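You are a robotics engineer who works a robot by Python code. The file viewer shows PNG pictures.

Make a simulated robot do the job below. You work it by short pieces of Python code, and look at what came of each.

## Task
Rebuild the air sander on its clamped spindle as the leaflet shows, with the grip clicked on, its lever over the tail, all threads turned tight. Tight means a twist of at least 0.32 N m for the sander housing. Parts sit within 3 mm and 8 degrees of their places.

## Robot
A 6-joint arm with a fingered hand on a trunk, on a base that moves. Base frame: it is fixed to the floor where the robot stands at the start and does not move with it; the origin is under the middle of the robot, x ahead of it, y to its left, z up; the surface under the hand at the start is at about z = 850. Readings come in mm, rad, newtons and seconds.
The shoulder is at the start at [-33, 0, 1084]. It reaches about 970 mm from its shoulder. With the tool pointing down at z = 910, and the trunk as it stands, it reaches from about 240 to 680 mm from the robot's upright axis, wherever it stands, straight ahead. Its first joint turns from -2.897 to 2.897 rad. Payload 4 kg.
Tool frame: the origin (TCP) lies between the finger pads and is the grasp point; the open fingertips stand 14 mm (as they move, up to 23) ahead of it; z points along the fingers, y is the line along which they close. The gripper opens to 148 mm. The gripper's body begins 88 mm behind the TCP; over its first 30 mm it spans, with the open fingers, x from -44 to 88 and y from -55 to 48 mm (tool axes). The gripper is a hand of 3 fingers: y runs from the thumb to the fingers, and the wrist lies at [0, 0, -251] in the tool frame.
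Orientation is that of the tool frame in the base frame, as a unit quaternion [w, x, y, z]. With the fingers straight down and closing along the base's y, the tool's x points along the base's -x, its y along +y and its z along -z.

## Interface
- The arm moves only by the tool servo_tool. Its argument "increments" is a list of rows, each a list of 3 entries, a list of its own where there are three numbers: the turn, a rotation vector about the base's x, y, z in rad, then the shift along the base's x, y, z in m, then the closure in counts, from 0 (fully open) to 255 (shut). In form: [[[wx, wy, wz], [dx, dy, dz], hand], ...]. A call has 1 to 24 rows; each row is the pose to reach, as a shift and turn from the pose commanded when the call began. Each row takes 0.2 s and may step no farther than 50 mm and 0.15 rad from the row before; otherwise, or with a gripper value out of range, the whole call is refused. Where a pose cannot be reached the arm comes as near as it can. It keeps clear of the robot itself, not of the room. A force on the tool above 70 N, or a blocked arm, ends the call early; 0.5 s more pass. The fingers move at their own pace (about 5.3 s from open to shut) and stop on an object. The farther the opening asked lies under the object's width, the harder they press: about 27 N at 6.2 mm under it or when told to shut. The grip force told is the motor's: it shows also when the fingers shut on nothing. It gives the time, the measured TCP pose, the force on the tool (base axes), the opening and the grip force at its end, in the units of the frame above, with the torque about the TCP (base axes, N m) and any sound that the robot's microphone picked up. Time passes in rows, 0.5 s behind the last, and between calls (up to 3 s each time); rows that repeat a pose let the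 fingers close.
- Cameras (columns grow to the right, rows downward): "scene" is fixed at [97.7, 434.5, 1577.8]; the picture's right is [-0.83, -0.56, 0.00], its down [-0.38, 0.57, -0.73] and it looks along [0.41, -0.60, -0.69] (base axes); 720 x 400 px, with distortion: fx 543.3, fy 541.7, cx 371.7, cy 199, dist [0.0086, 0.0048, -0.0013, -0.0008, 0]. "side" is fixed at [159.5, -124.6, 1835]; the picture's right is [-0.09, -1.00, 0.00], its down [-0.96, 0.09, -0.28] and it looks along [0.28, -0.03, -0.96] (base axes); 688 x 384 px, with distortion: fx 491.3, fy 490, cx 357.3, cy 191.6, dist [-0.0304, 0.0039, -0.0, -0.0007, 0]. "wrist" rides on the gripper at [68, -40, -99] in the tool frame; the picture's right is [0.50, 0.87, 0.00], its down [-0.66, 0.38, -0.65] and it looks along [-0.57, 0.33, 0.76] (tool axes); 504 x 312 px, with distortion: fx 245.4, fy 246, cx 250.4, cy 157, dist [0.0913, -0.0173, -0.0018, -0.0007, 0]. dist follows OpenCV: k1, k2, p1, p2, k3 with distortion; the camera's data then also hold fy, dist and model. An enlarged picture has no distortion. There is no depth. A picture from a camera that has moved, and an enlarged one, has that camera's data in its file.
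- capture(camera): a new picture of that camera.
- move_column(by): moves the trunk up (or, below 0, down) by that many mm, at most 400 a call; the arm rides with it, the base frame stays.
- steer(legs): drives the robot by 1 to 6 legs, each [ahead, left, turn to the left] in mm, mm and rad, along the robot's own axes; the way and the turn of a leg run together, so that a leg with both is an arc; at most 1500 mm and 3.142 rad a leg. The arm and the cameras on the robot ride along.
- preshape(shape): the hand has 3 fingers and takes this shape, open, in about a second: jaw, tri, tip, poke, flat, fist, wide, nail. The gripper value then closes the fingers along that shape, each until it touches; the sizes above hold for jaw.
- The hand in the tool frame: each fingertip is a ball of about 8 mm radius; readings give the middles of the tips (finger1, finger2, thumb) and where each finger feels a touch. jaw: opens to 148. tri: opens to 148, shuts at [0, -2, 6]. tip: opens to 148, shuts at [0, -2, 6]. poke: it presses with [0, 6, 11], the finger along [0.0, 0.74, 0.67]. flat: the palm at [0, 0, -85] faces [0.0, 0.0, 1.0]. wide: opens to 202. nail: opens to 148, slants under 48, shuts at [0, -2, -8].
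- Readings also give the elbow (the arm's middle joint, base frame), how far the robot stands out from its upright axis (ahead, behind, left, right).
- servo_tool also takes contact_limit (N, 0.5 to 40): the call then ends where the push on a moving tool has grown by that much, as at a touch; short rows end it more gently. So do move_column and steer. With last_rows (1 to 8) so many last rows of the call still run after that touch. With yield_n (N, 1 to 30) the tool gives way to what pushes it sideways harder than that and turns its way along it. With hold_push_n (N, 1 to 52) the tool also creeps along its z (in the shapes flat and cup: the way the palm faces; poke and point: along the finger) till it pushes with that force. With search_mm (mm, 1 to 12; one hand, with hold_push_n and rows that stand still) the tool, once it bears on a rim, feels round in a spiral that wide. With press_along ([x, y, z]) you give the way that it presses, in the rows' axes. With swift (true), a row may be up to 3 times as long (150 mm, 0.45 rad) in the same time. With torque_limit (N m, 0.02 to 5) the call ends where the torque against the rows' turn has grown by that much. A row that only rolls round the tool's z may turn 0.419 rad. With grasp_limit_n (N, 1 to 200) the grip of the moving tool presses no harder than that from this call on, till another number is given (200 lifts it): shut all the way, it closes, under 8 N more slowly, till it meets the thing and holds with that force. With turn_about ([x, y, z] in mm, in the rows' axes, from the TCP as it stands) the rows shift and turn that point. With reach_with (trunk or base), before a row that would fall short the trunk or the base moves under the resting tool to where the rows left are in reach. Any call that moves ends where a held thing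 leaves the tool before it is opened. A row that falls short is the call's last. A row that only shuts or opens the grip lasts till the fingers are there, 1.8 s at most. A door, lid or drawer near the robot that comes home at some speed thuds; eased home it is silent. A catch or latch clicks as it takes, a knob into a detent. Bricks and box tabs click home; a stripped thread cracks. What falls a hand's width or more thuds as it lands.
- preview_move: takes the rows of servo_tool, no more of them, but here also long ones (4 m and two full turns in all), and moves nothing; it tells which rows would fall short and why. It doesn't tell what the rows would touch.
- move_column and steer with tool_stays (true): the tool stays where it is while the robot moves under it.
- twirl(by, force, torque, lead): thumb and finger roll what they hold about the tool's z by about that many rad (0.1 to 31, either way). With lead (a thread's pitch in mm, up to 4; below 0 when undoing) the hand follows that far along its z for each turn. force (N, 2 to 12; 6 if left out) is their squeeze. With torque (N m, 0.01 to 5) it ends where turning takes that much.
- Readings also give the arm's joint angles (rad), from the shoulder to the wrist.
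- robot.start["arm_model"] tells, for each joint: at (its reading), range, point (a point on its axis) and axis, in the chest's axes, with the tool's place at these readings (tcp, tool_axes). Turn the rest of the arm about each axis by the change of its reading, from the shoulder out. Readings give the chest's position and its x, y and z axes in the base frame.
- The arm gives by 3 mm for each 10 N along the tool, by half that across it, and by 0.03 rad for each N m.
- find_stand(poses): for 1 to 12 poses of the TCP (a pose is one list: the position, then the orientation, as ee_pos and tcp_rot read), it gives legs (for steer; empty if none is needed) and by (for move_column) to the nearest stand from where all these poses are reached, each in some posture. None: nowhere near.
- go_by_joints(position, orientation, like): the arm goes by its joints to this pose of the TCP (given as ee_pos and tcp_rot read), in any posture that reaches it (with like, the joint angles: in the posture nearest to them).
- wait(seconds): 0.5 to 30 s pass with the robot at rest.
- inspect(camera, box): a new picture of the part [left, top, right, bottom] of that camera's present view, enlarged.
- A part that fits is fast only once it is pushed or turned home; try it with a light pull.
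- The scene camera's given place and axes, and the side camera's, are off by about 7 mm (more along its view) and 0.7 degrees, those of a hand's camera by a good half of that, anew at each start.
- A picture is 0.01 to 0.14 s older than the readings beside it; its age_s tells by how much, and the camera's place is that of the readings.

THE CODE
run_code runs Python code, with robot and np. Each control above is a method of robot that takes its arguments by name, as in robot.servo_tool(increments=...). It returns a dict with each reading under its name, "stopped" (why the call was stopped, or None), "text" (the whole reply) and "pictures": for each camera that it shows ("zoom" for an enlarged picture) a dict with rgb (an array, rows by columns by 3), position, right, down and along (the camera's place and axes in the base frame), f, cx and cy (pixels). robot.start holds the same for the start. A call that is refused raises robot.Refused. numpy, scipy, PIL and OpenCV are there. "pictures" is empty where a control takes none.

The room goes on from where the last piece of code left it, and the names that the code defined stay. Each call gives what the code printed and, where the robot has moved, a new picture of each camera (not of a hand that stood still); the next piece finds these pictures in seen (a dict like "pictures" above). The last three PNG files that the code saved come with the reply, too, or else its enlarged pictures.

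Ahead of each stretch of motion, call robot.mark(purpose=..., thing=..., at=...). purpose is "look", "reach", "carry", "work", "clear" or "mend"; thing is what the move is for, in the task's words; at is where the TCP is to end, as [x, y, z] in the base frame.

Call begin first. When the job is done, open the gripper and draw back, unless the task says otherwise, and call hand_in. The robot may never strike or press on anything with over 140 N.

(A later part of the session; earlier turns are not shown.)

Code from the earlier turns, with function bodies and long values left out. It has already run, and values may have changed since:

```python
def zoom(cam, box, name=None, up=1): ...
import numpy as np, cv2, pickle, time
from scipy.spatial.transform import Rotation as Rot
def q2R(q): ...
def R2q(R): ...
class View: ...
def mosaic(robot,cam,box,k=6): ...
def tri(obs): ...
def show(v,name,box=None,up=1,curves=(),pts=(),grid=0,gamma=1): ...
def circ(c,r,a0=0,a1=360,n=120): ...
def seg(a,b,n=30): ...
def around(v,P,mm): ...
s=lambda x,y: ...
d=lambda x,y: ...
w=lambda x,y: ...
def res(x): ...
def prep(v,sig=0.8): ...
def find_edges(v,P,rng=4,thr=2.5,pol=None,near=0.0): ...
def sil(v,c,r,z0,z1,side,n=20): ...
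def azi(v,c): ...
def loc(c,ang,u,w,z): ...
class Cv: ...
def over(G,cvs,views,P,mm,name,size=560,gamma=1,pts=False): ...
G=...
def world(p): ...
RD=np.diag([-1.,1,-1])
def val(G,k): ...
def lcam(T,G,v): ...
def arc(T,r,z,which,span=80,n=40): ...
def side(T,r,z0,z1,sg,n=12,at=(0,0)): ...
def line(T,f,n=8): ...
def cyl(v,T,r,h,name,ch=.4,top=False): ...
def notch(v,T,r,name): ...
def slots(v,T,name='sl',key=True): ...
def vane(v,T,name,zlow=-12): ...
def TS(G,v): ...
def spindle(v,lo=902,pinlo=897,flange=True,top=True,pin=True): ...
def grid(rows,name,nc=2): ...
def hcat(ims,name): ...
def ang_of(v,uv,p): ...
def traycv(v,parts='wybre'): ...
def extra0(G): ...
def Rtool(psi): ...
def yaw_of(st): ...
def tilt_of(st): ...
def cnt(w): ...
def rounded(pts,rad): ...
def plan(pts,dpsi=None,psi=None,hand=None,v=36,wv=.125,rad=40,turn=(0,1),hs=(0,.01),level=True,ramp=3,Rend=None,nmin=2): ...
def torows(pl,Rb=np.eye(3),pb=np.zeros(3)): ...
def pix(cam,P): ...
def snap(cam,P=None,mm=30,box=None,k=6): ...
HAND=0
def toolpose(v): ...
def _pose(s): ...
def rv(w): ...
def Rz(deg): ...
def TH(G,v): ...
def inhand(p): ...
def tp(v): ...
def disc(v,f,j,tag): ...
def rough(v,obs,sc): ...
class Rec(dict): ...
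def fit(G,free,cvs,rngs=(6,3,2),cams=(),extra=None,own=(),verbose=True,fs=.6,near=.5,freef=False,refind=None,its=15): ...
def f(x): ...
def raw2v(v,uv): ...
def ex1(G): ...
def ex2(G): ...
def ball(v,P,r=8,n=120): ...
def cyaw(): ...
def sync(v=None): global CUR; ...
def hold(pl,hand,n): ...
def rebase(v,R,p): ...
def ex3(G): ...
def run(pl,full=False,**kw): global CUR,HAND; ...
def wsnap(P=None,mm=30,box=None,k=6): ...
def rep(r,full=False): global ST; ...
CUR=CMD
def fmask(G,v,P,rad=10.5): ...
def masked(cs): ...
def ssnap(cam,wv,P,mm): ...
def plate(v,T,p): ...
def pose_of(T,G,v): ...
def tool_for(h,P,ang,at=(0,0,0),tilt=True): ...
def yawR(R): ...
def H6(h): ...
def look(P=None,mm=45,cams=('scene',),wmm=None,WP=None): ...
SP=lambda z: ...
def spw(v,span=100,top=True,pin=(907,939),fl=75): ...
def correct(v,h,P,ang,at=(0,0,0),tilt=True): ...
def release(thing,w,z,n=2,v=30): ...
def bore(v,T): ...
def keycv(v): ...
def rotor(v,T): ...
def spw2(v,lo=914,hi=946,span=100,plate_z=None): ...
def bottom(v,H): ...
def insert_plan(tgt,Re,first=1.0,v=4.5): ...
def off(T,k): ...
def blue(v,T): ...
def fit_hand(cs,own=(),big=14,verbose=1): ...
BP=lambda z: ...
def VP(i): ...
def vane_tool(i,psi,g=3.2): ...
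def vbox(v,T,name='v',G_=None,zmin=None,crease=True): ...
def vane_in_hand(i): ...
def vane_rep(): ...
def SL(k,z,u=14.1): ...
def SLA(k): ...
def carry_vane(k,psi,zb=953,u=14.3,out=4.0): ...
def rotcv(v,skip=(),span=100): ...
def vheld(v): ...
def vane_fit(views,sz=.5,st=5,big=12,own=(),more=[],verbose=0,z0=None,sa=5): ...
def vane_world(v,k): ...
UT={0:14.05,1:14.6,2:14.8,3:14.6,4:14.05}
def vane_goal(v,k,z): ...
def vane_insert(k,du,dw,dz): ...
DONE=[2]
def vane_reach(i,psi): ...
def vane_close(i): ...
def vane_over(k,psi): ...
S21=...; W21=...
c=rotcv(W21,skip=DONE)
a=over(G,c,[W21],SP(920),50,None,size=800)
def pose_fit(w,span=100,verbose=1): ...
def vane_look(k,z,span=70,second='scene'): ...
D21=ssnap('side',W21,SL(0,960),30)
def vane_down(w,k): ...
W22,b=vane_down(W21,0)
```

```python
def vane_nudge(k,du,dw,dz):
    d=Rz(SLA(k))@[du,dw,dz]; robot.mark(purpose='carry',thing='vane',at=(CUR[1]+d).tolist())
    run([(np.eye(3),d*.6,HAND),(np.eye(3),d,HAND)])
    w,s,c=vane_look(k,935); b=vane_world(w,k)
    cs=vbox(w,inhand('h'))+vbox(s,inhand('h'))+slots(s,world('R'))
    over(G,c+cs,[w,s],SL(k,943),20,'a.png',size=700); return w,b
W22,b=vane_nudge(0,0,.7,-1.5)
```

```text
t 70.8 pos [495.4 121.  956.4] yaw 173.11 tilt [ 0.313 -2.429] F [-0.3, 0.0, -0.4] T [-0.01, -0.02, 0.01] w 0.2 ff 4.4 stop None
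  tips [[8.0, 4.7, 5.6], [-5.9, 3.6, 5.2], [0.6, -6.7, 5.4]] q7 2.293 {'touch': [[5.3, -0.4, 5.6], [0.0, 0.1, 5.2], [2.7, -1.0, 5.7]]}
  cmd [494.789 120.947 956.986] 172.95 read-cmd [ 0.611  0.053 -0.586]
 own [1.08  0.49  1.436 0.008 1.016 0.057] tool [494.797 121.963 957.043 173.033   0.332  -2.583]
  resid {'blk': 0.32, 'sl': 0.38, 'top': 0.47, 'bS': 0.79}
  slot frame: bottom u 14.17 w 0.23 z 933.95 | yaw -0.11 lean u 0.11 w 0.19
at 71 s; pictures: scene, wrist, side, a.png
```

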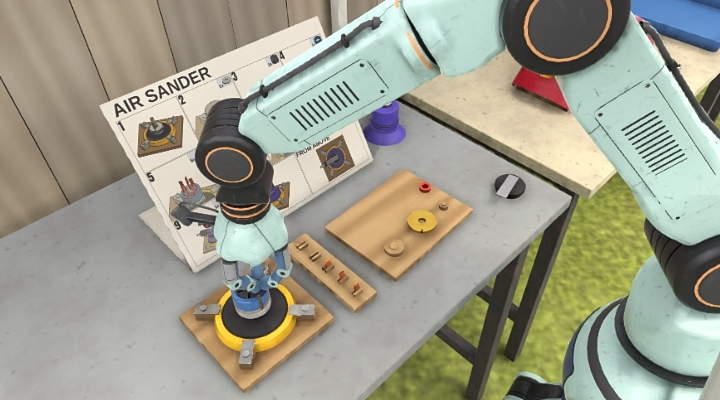

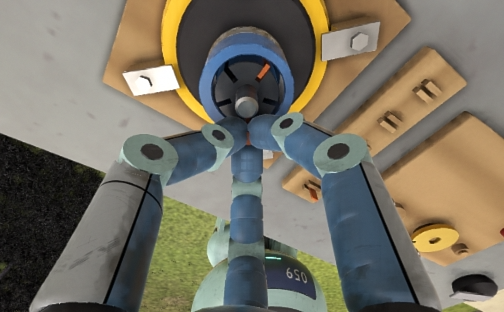

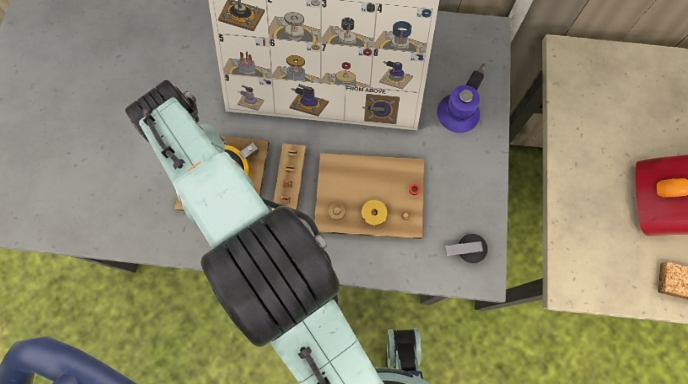

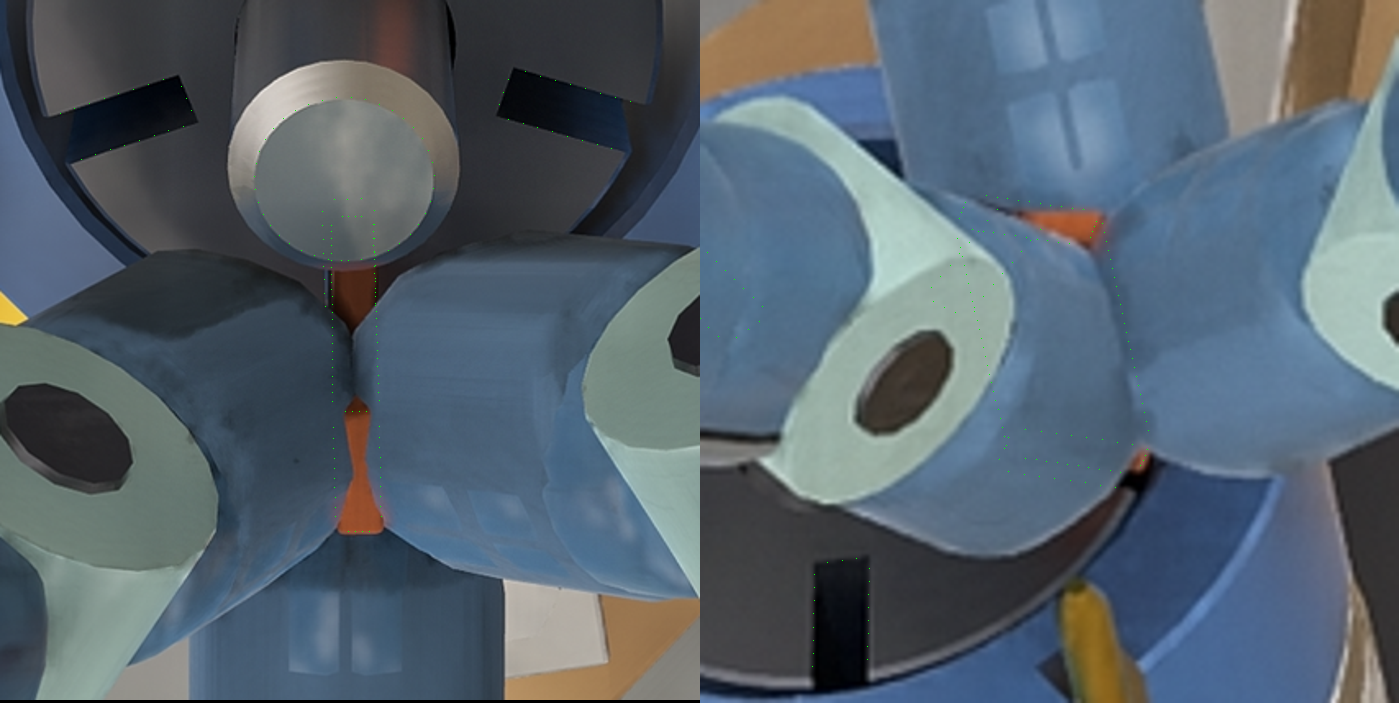

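```python
def vane_check(k):
    w,s,c=vane_look(k,930,span=55); b=vane_world(w,k)
    f=[a for a in vheld(w) if a.name=='far'][0]; f.find(G,20); e=f.res(G); print('  top edge shift px',e)
    cs=vbox(w,inhand('h'))+vbox(s,inhand('h'))+slots(s,world('R'))
    over(G,c+cs,[w,s],SL(k,940),20,'a.png',size=700); return len(e)>0 and abs(np.median(e))<5
vane_insert(0,0,-.1,-6.2); print(vane_check(0))
```

```text
t 72.2 pos [494.1 121.1 950.8] yaw 172.99 tilt [ 0.304 -2.543] F [0.3, 0.7, -0.4] T [0.02, 0.01, -0.01] w 0.2 ff 4.1 stop None
  tips [[8.0, 4.7, 5.6], [-5.9, 3.6, 5.2], [0.6, -6.7, 5.4]] q7 2.295 {'touch': [[5.3, 0.1, 6.0], [-0.7, -0.6, 4.9], [3.2, -2.2, 6.2]]}
  cmd [494.748 121.038 950.786] 172.95 read-cmd [-0.648  0.062  0.014]
 own [ 1.091 -0.331  1.341  0.017  0.873  0.439] tool [494.765 121.911 951.225 173.027   0.333  -2.63 ]
  resid {'blk': 0.31, 'sl': 0.33, 'top': 0.84, 'bS': 0.65}
  slot frame: bottom u 14.21 w 0.27 z 928.14 | yaw -0.12 lean u 0.15 w 0.17
  top edge shift px [-1.906 -1.556 -1.515 -1.478]
True
at 72 s; pictures: scene, wrist, side, a.png
```

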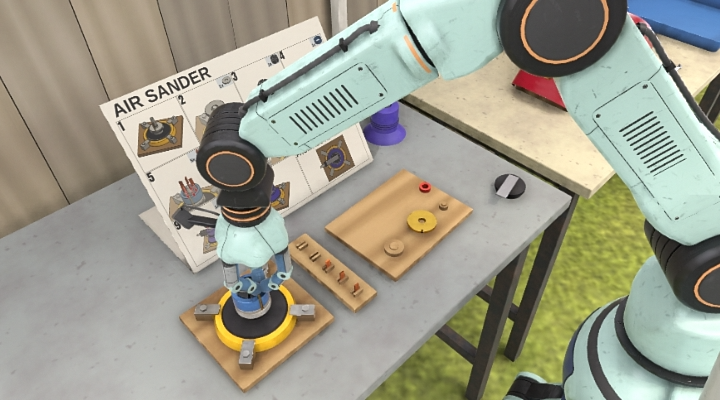

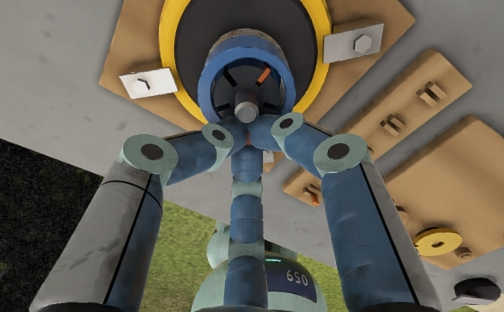

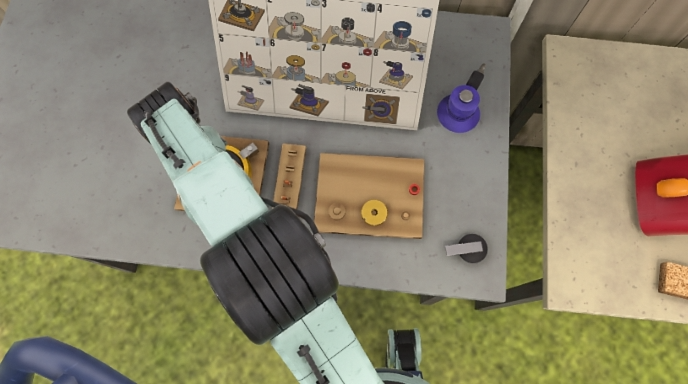

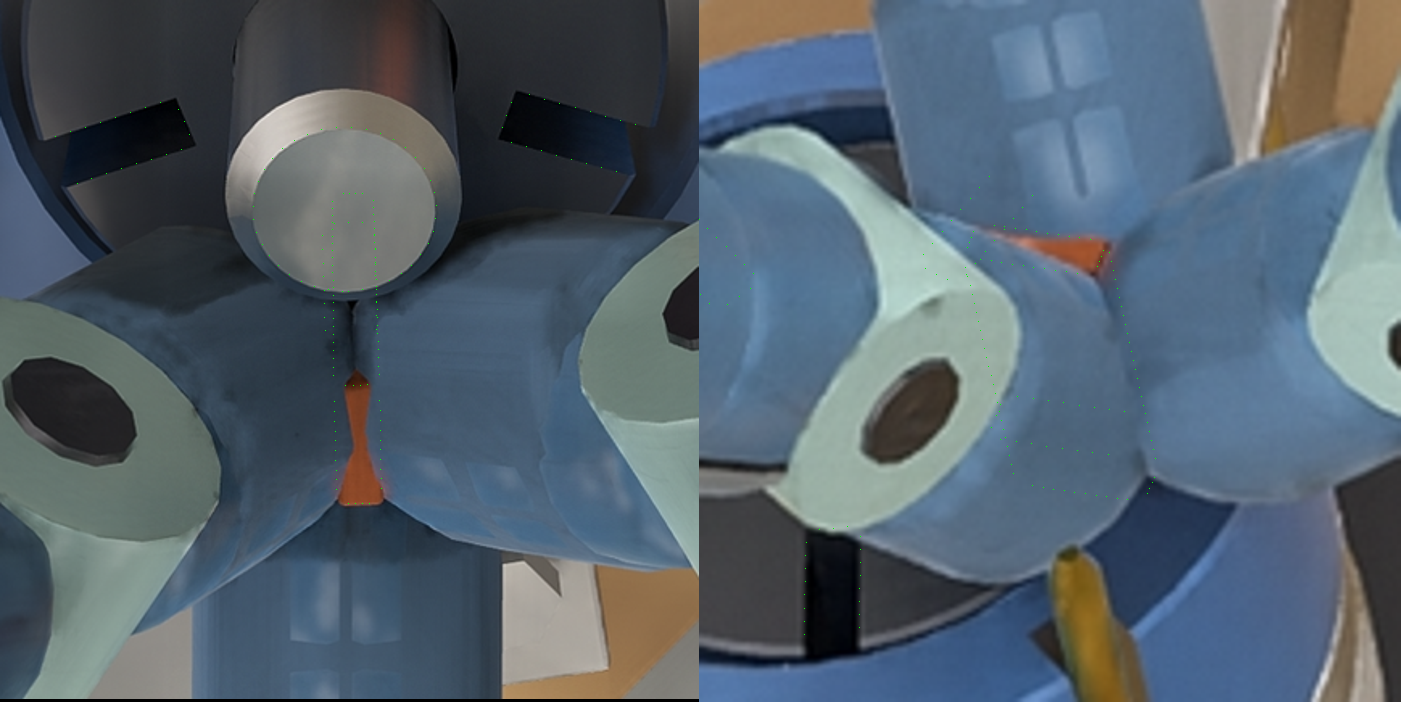

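```python
def cyaw():
    M=CUR[0]@RD; return (np.degrees(np.arctan2(M[1,0],M[0,0]))+245)%360-245
def vane_release(k):
    tgt=[*CUR[1][:2],978.]; robot.mark(purpose='clear',thing='vane',at=[float(a) for a in tgt])
    run([(np.eye(3),np.array([0,0,.3]),cnt(14)),(np.eye(3),np.array([0,0,1.]),cnt(14))]+plan([tgt],hand=cnt(14),v=16,ramp=2,hs=(-1,0)))
    DONE.append(k); w,s,c=vane_look(k,935); over(G,[],[w,s],SP(938),28,'c.png',size=600)
    u=s.proj(SL(k,933,15)).astype(int); px=s.rgb[u[1],u[0]].astype(int); print('  slot colour',px); return px[0]-px[2]>60
ok=vane_release(0); print(cyaw())
```

```text
t 74.5 pos [496.  122.7 976.9] yaw 173.00 tilt [0.007 0.114] F [-0.7, 0.2, 0.3] T [0.0, -0.01, 0.0] w 14.0 ff 0.0 stop None
  tips [[13.5, 7.0, 6.7], [-12.7, 6.2, 6.5], [0.5, -15.1, 6.3]] q7 2.264 {}
  cmd [494.748 121.038 978.   ] -187.05 read-cmd [ 1.252  1.662 -1.1  ]
 own [0.88  0.9   1.695 0.567 0.933 0.116] tool [495.316 121.971 978.116 173.051   0.05    0.052]
  resid {'blk': 0.32, 'sl': 0.28, 'top': 0.49, 'bS': 0.47}
  slot colour [218 115  60]
-187.04652564872083
at 74 s; pictures: scene, wrist, side, c.png
```

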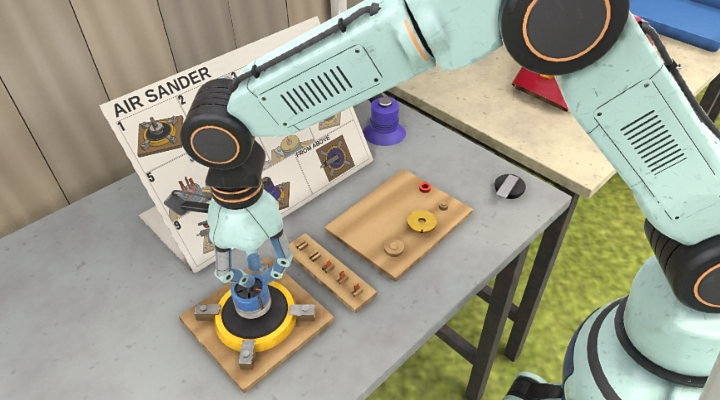

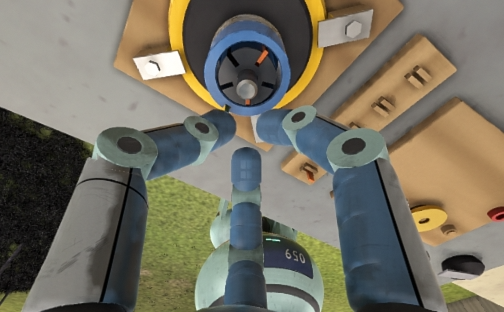

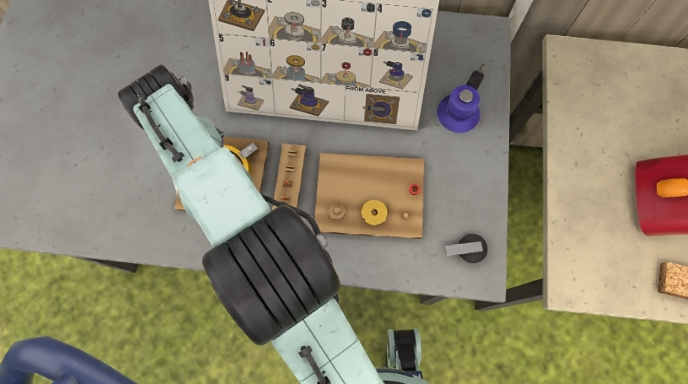

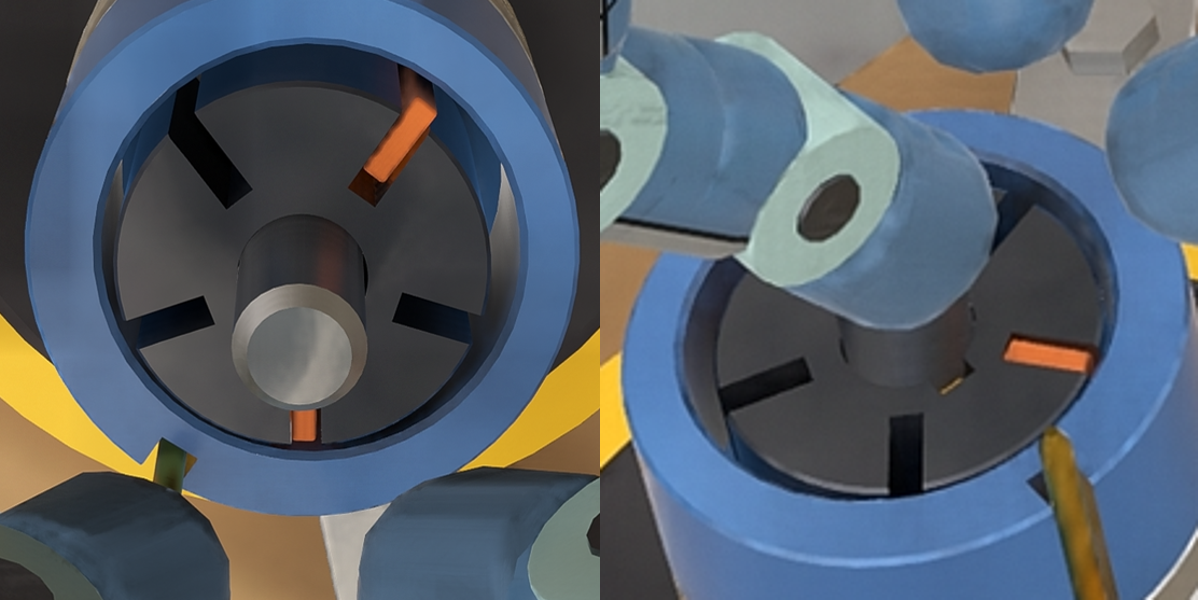

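```python
def centred():
    q=np.array([G['hx'],G['hy'],0])@Rz(210); return abs(q[0]-5)<1.6 and abs(q[1])<1.6
vane_reach(2,-131.5)
if centred():
    r=vane_close(2)
    if all(t is not None for t in r['touch'][::2]): W21,S21=vane_over(1,-114)
```

```text
t 77.4 pos [474.7 -12.  883.5] yaw -131.59 tilt [ 0.047 -0.105] F [-1.1, -0.9, 0.2] T [0.02, 0.02, -0.01] w 14.0 ff 0.1 stop None
  tips [[13.5, 7.0, 6.7], [-12.7, 6.2, 6.5], [0.5, -15.1, 6.3]] q7 1.073 {}
  cmd [475.017 -12.507 885.115] -131.50 read-cmd [-0.317  0.507 -1.615]
  in hand: out 4.26 lat -0.45 z -2.49 yaw 0.01 lean out 0.25 lean lat 0.02
t 78.7 pos [476.3 -12.1 885.7] yaw -131.59 tilt [ 0.094 -0.209] F [-0.3, -0.4, -0.4] T [0.05, 0.01, 0.01] w 0.6 ff 6.3 stop None
  tips [[7.1, 3.7, 6.5], [-5.4, 2.6, 5.6], [-0.4, -7.5, 6.3]] q7 1.072 {'touch': [[4.1, 0.0, 5.2], [1.0, 0.1, 5.6], [3.0, -2.5, 6.5]]}
  cmd [475.094 -13.127 885.115] -131.50 read-cmd [1.206 1.027 0.585]
  in hand: out 4.32 lat -0.66 z -2.09 yaw 0.19 lean out 1.23 lean lat -1.39
t 82.0 pos [515.3 110.9 977.4] yaw -114.08 tilt [-0.13  -0.221] F [0.2, -0.7, 0.0] T [0.0, 0.01, 0.03] w 1.0 ff 6.1 stop None
  tips [[8.9, 4.1, 4.6], [-4.3, 2.4, 5.4], [-0.4, -7.5, 6.3]] q7 0.956 {'touch': [[5.6, -0.2, 5.2], [1.1, -1.5, 4.9], [2.4, -3.1, 5.7]]}
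  cmd [514.182 109.904 976.7  ] -114.00 read-cmd [1.118 0.996 0.7  ]
 own [-0.193 -3.264  1.428  0.394  0.965  0.244] tool [ 514.577  110.868  976.944 -113.918   -0.011   -0.187]
  resid {'blk': 0.22, 'sl': 0.29, 'top': 0.51, 'bS': 2.38}
hx=-3.89(0.16) hy=-1.96(0.10) hz=-2.01(0.24) ha=212.18(0.62) htx=0.49(0.22) hty=0.39(0.24)
v/wr:12:-0.2/0.2 bw/wr:12:-0.3/0.6 bot/wr:4:-0.0/0.1 far/wr:4:-0.3/0.3 crease/wr:2:-0.4/0.4 tc/wr:2:-0.2/0.2 tc/wr:2:-0.4/0.4
  in hand: out 4.35 lat -0.24 z -2.01 yaw 2.18 lean out -0.10 lean lat 0.62
  slot frame: bottom u 13.71 w 1.03 z 953.64 | yaw 2.28 lean u 0.07 w -0.80
at 82 s; pictures: scene, wrist, side, b.png, a.png
```

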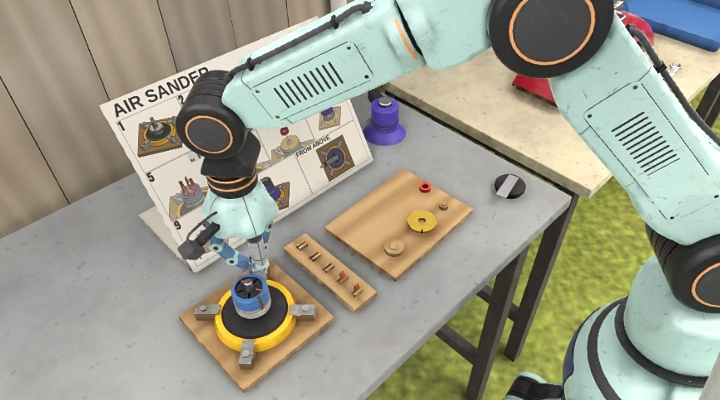

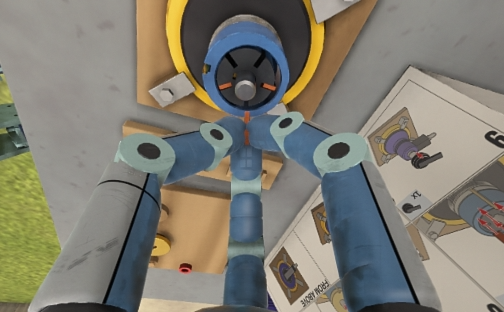

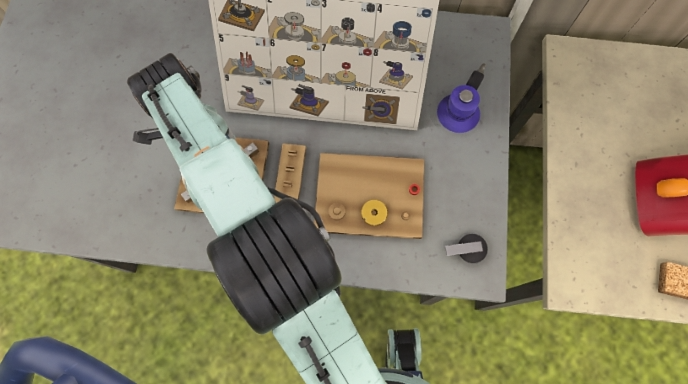

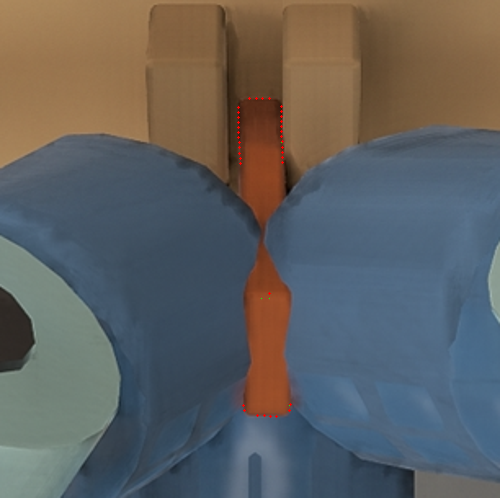

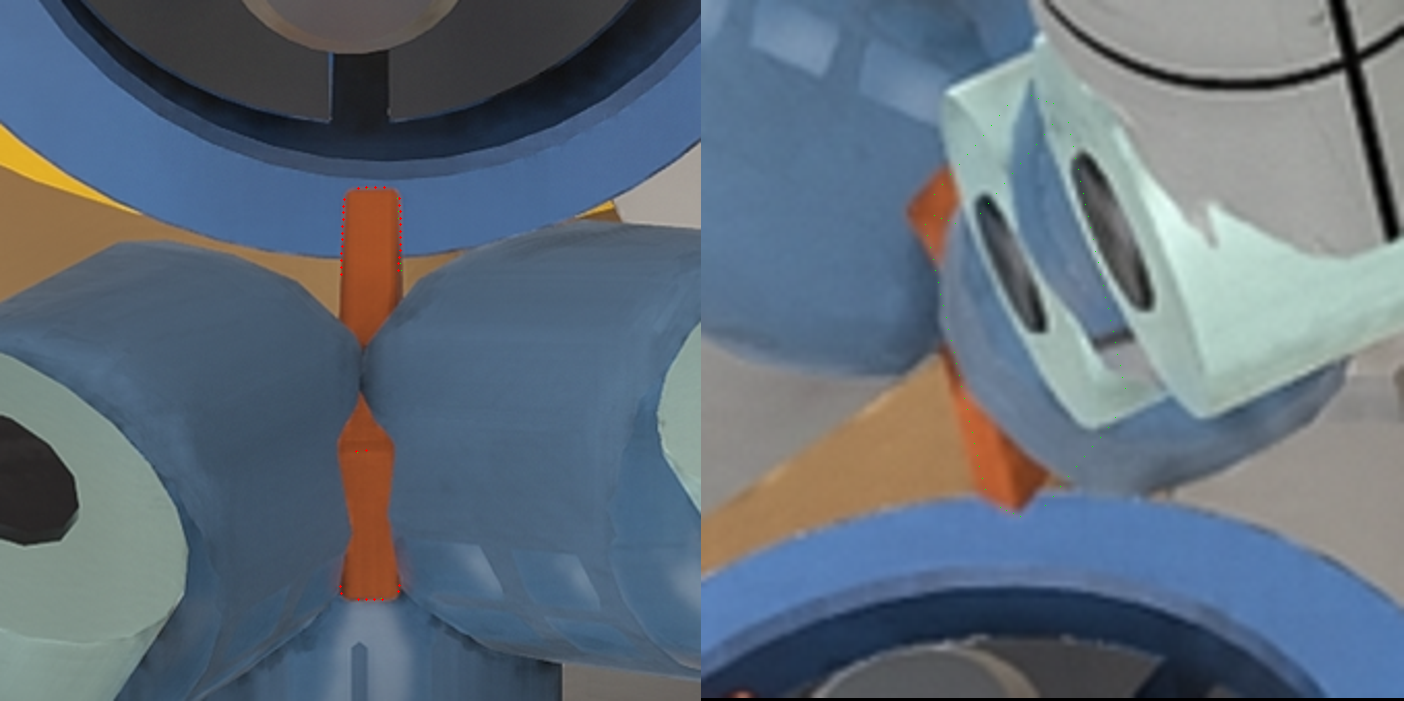

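```python
UT.update({1:14.9,3:14.8})
OWN0=np.array([.1,.9,.25])
def vane_down(w,k,z=934.6):
    w.own[3:]=(w.own[3:]+OWN0)/2
    Re,tgt=vane_goal(w,k,z)
    robot.mark(purpose='carry',thing='vane',at=tgt.tolist())
    R0,p0=CUR; wv=Rot.from_matrix(Re@R0.T).as_rotvec(); d=tgt-p0; pl=[]
    ss=lambda x:(lambda u:u*u*(3-2*u))(min(1,x))
    for i in range(1,8):
        a,b=ss(i/4.5),ss(i/7); pl.append((rv(wv*a),np.array([d[0]*a,d[1]*a,d[2]*b]),HAND))
    run(pl)
    w,s,c=vane_look(k,935); b=vane_world(w,k)
    cs=vbox(w,inhand('h'))+vbox(s,inhand('h'))+slots(s,world('R'))
    over(G,c+cs,[w,s],SL(k,943),20,'a.png',size=700); return w,b
W22,b=vane_down(W21,1)
```

```text
t 83.5 pos [514.2 110.3 958.3] yaw -116.15 tilt [0.207 0.534] F [-1.2, -0.9, 0.2] T [0.04, -0.01, -0.04] w 0.2 ff 6.6 stop None
  tips [[8.9, 4.1, 4.6], [-5.0, 2.3, 5.1], [0.2, -7.5, 6.4]] q7 0.983 {'touch': [[5.8, -0.7, 5.5], [0.5, -1.1, 4.8], [3.0, -3.8, 5.7]]}
  cmd [513.574 108.702 957.672] -116.27 read-cmd [0.626 1.598 0.628]
 own [ 1.995  1.967 -0.035  0.036  0.329 -0.449] tool [ 513.611  109.03   957.223 -116.274   -0.013    0.909]
  resid {'blk': 0.41, 'sl': 0.35, 'top': 1.14, 'bS': 2.12}
  slot frame: bottom u 15.42 w -0.38 z 933.91 | yaw -0.08 lean u 0.16 w 0.29
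at 84 s; pictures: scene, wrist, side, a.png
```

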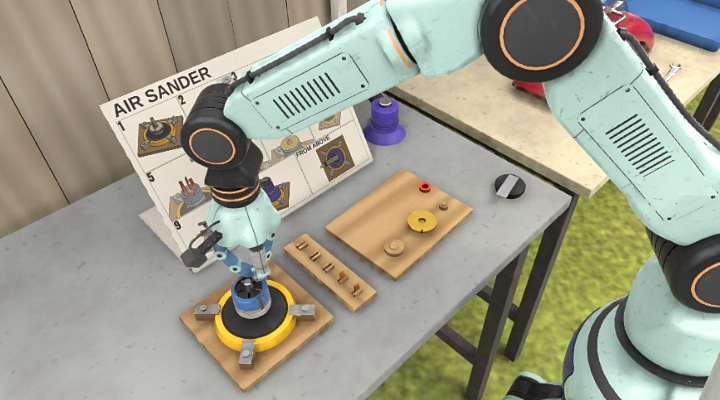

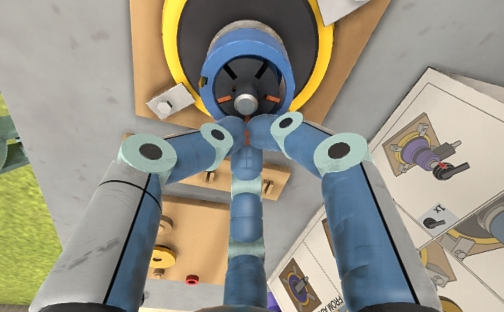

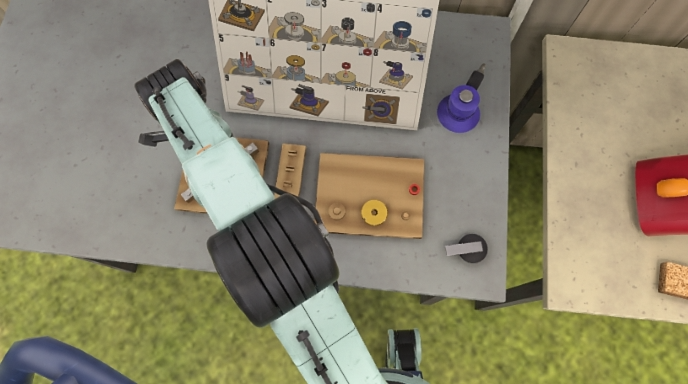

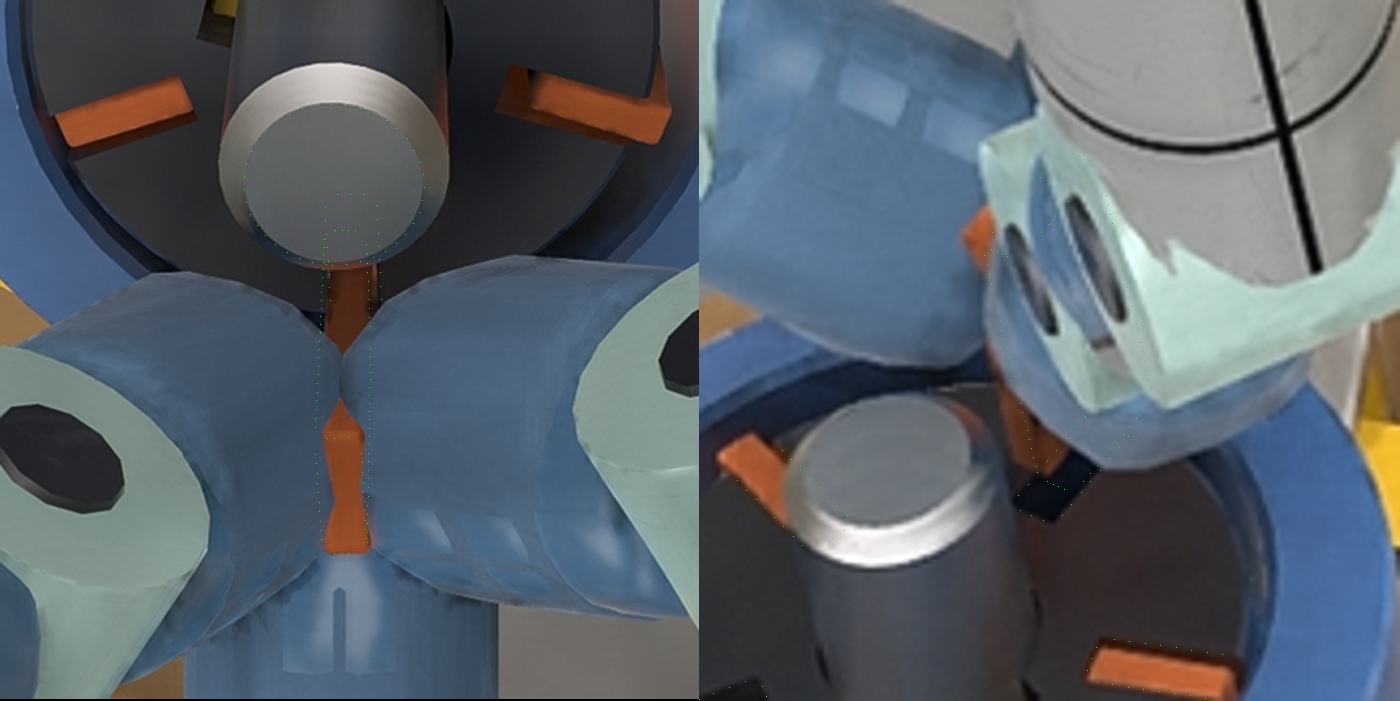

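```python
vane_insert(1,-.2,.08,-7.4); print(vane_check(1))
```

```text
t 85.2 pos [514.5 109.5 951.1] yaw -116.15 tilt [0.11  0.473] F [0.5, 0.5, 0.4] T [0.0, -0.02, 0.01] w 0.6 ff 6.3 stop None
  tips [[8.9, 4.1, 4.6], [-4.9, 2.4, 5.6], [-0.1, -6.3, 5.7]] q7 0.983 {'touch': [[4.7, -1.0, 5.1], [-0.5, -0.6, 5.0], [2.8, -2.0, 4.7]]}
  cmd [513.633 108.909 950.272] -116.27 read-cmd [0.867 0.591 0.828]
 own [3.492 1.1   2.252 0.236 1.393 0.799] tool [ 513.869  110.302  951.071 -116.143    0.071    0.859]
  resid {'blk': 0.28, 'sl': 0.27, 'top': 0.45, 'bS': 0.38}
  slot frame: bottom u 14.14 w 0.02 z 927.77 | yaw 0.05 lean u 0.24 w 0.23
  top edge shift px [-0.846 -1.005 -1.051 -1.125]
True
at 85 s; pictures: scene, wrist, side, a.png
```

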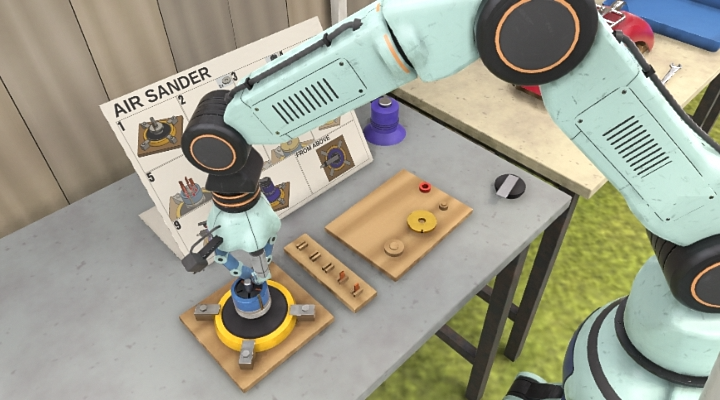

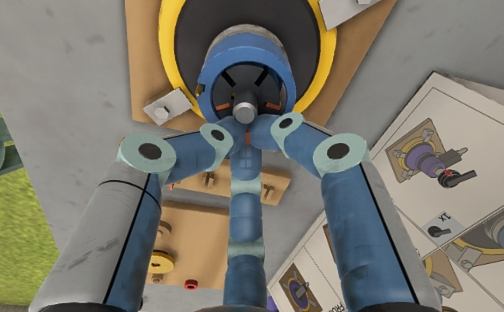

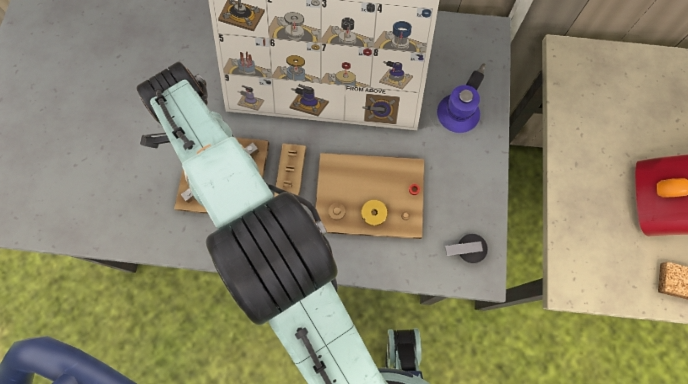

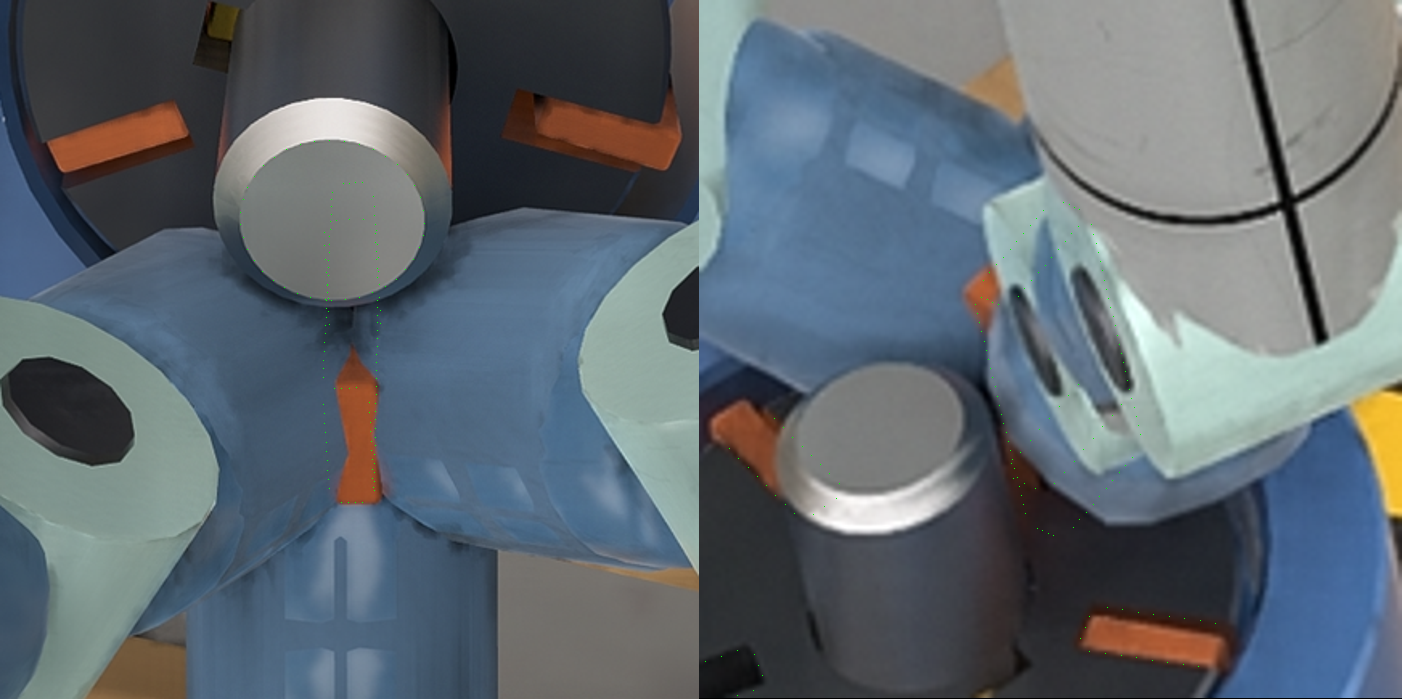

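```python
ok=vane_release(1)
for psi in (102,106):
    tgt=SL(4,955,18.7); print(robot.preview_move(increments=torows(plan([tgt],dpsi=psi-cyaw(),wv=.4,ramp=1)))['text'][:200])
if ok:
    vane_reach(3,48.5)
```

```text
t 87.4 pos [514.7 109.9 977.5] yaw -116.09 tilt [ 0.085 -0.353] F [0.1, 0.3, 0.1] T [0.0, 0.0, -0.02] w 15.5 ff 0.1 stop None
  tips [[13.2, 6.6, 5.3], [-12.4, 7.3, 5.9], [-0.5, -14.7, 6.2]] q7 0.99 {}
  cmd [513.633 108.909 978.   ] -116.27 read-cmd [ 1.067  0.991 -0.5  ]
 own [ 2.05  -0.804  2.841  0.604  0.69   0.755] tool [ 514.237  109.599  978.755 -116.11     0.118   -0.046]
  resid {'blk': 0.48, 'sl': 0.23, 'top': 0.25, 'bS': 0.74}
  slot colour [208 107  54]
would fall short: row 9, 10, 11 (row 9: joint 6 at its end (1 is at the shoulder); short by 3.0 mm and 1.1 rad; another posture of the arm reaches the last pose; with reach_with the robot looks for a 
would fall short: row 9, 10, 11 (row 9: joint 6 at its end (1 is at the shoulder); short by 2.0 mm and 1.047 rad; another posture of the arm reaches the last pose; with reach_with the robot looks for 
t 90.4 pos [461.3  30.3 981.9] yaw -25.29 tilt [ 0.062 -0.249] F [-0.2, 0.3, -0.9] T [0.01, 0.02, -0.01] w 15.5 ff 0.1 stop None
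  tips [[13.2, 6.6, 5.3], [-12.4, 7.3, 5.9], [-0.5, -14.7, 6.2]] q7 -0.686 {}
t 93.2 pos [443.9   4.9 884.6] yaw 48.67 tilt [ 0.256 -0.01 ] F [-0.6, 0.3, 0.1] T [0.0, -0.02, 0.01] w 15.5 ff 0.1 stop None
  tips [[13.2, 6.6, 5.3], [-12.4, 7.3, 5.9], [-0.5, -14.7, 6.2]] q7 -2.014 {}
  cmd [443.584   4.047 885.115] 48.50 read-cmd [ 0.316  0.853 -0.515]
  in hand: out 5.86 lat -0.12 z -2.48 yaw -0.34 lean out 0.28 lean lat -0.16
at 93 s; pictures: scene, wrist, side, c.png, a.png
```

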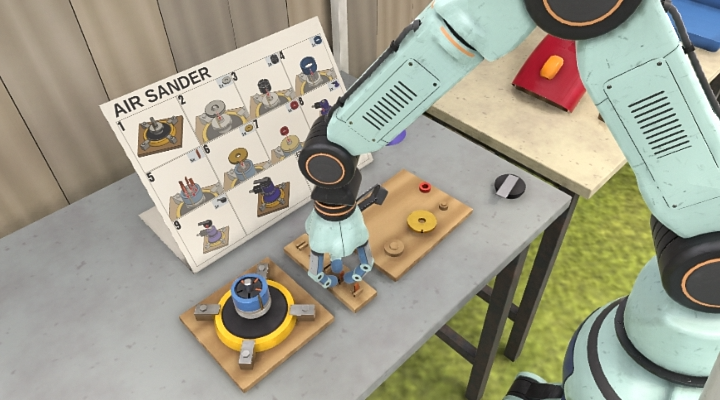

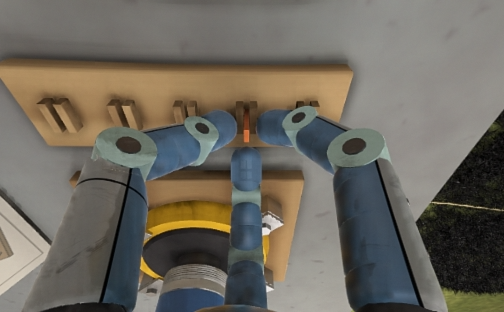

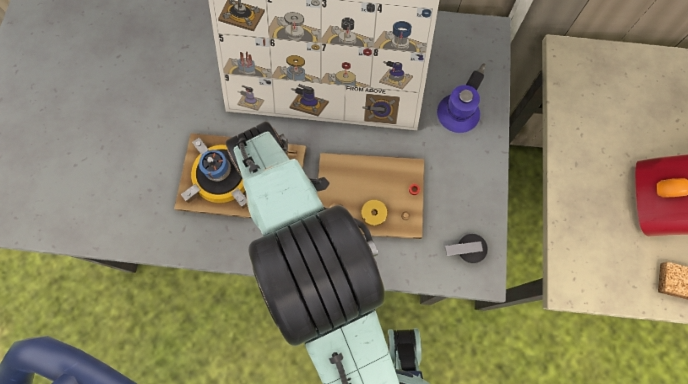

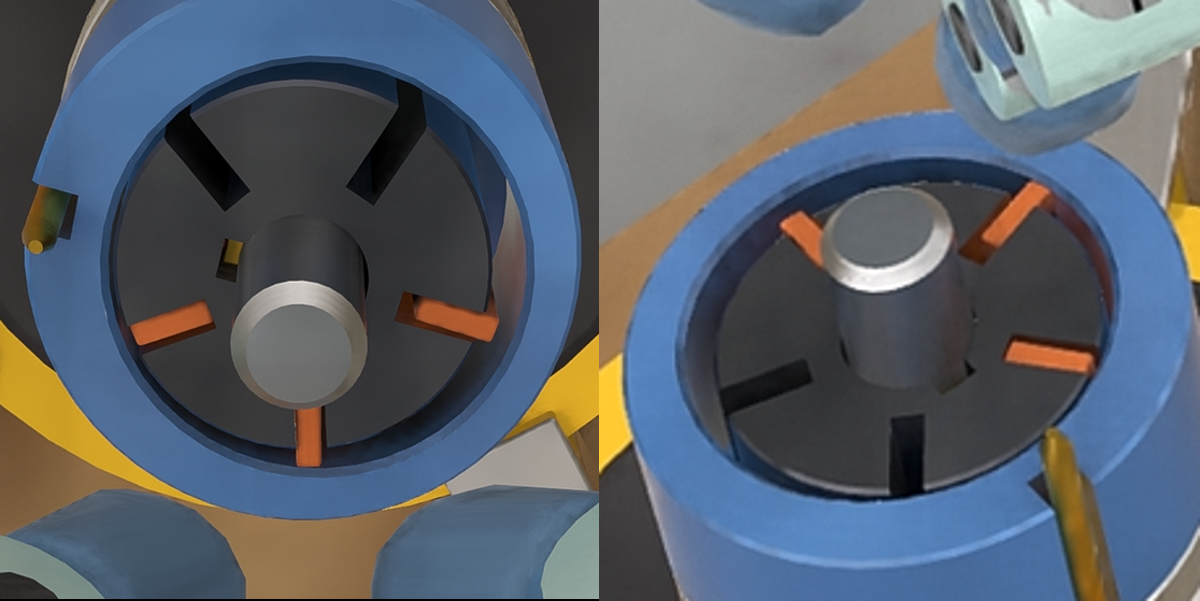

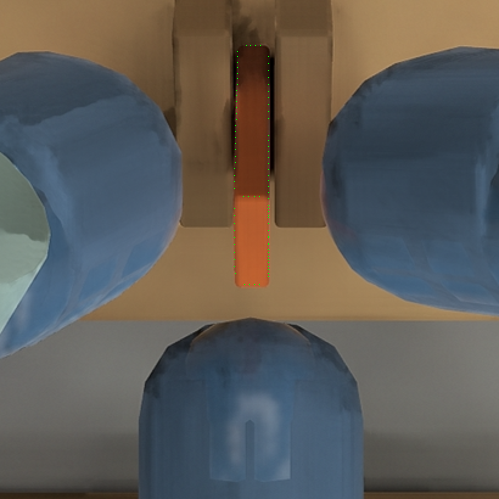

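```python
txt=[]
for psi in (102,107):
    tgt=SL(4,955,18.7); txt.append(robot.preview_move(increments=torows(plan([tgt],dpsi=psi-cyaw(),wv=.4,ramp=1)))['text'][:200])
print(txt)
if centred() and txt[0].startswith('every'):
    r=vane_close(3)
    if all(t is not None for t in r['touch'][::2]): W21,S21=vane_over(4,102)
```

```text
['every row is in reach\nfingertips at the last pose, as now bent (base frame): [[497.0, 130.0, 950.0], [491.0, 154.0, 949.0], [515.0, 147.0, 949.0]]', 'every row is in reach\nfingertips at the last pose, as now bent (base frame): [[498.0, 129.0, 950.0], [490.0, 153.0, 949.0], [515.0, 148.0, 949.0]]']
t 94.6 pos [443.9   5.  884.7] yaw 48.67 tilt [ 0.256 -0.01 ] F [0.7, -0.1, 0.4] T [0.02, 0.0, 0.02] w 3.4 ff 4.5 stop None
  tips [[7.3, 4.3, 5.8], [-4.0, 3.7, 4.4], [-0.5, -7.5, 5.0]] q7 -2.012 {'touch': [[3.9, -0.7, 4.7], [1.3, 0.1, 5.2], [2.7, -2.5, 4.5]]}
  cmd [443.509   3.36  885.115] 48.50 read-cmd [ 0.391  1.64  -0.415]
  in hand: out 5.25 lat -0.48 z -2.29 yaw 1.29 lean out 3.18 lean lat 0.03
t 97.8 pos [500.1 142.7 976.4] yaw 102.09 tilt [-0.161 -0.017] F [0.1, -0.2, -0.4] T [0.0, -0.02, 0.02] w 3.0 ff 4.2 stop None
  tips [[7.3, 4.3, 5.4], [-4.8, 2.7, 4.9], [-0.5, -7.5, 5.0]] q7 -2.749 {'touch': [[3.9, -2.3, 4.7], [0.7, -0.9, 4.8], [3.2, -3.3, 5.1]]}
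  cmd [499.69  142.699 976.7  ] 102.00 read-cmd [ 0.41   0.001 -0.3  ]
 own [-1.86   0.144  2.863  0.596  0.693  0.295] tool [500.286 143.392 976.995 102.164  -0.107   0.008]
  resid {'blk': 0.31, 'sl': 0.49, 'top': 0.24, 'bS': 1.75}
hx=-4.43(0.16) hy=-2.44(0.10) hz=-2.04(0.24) ha=210.56(0.56) htx=0.43(0.22) hty=-0.84(0.24)
v/wr:12:-0.1/0.1 bw/wr:12:-0.1/0.1 bot/wr:4:-0.0/0.0 far/wr:4:-0.3/0.3 crease/wr:2:-0.4/0.4 tc/wr:1:2.9/2.9 tc/wr:2:0.2/0.2
  in hand: out 5.06 lat -0.10 z -2.04 yaw 0.56 lean out 0.95 lean lat -0.05
  slot frame: bottom u 14.08 w -0.81 z 953.66 | yaw 0.73 lean u -0.87 w -0.03
at 98 s; pictures: scene, wrist, side, b.png, a.png
```

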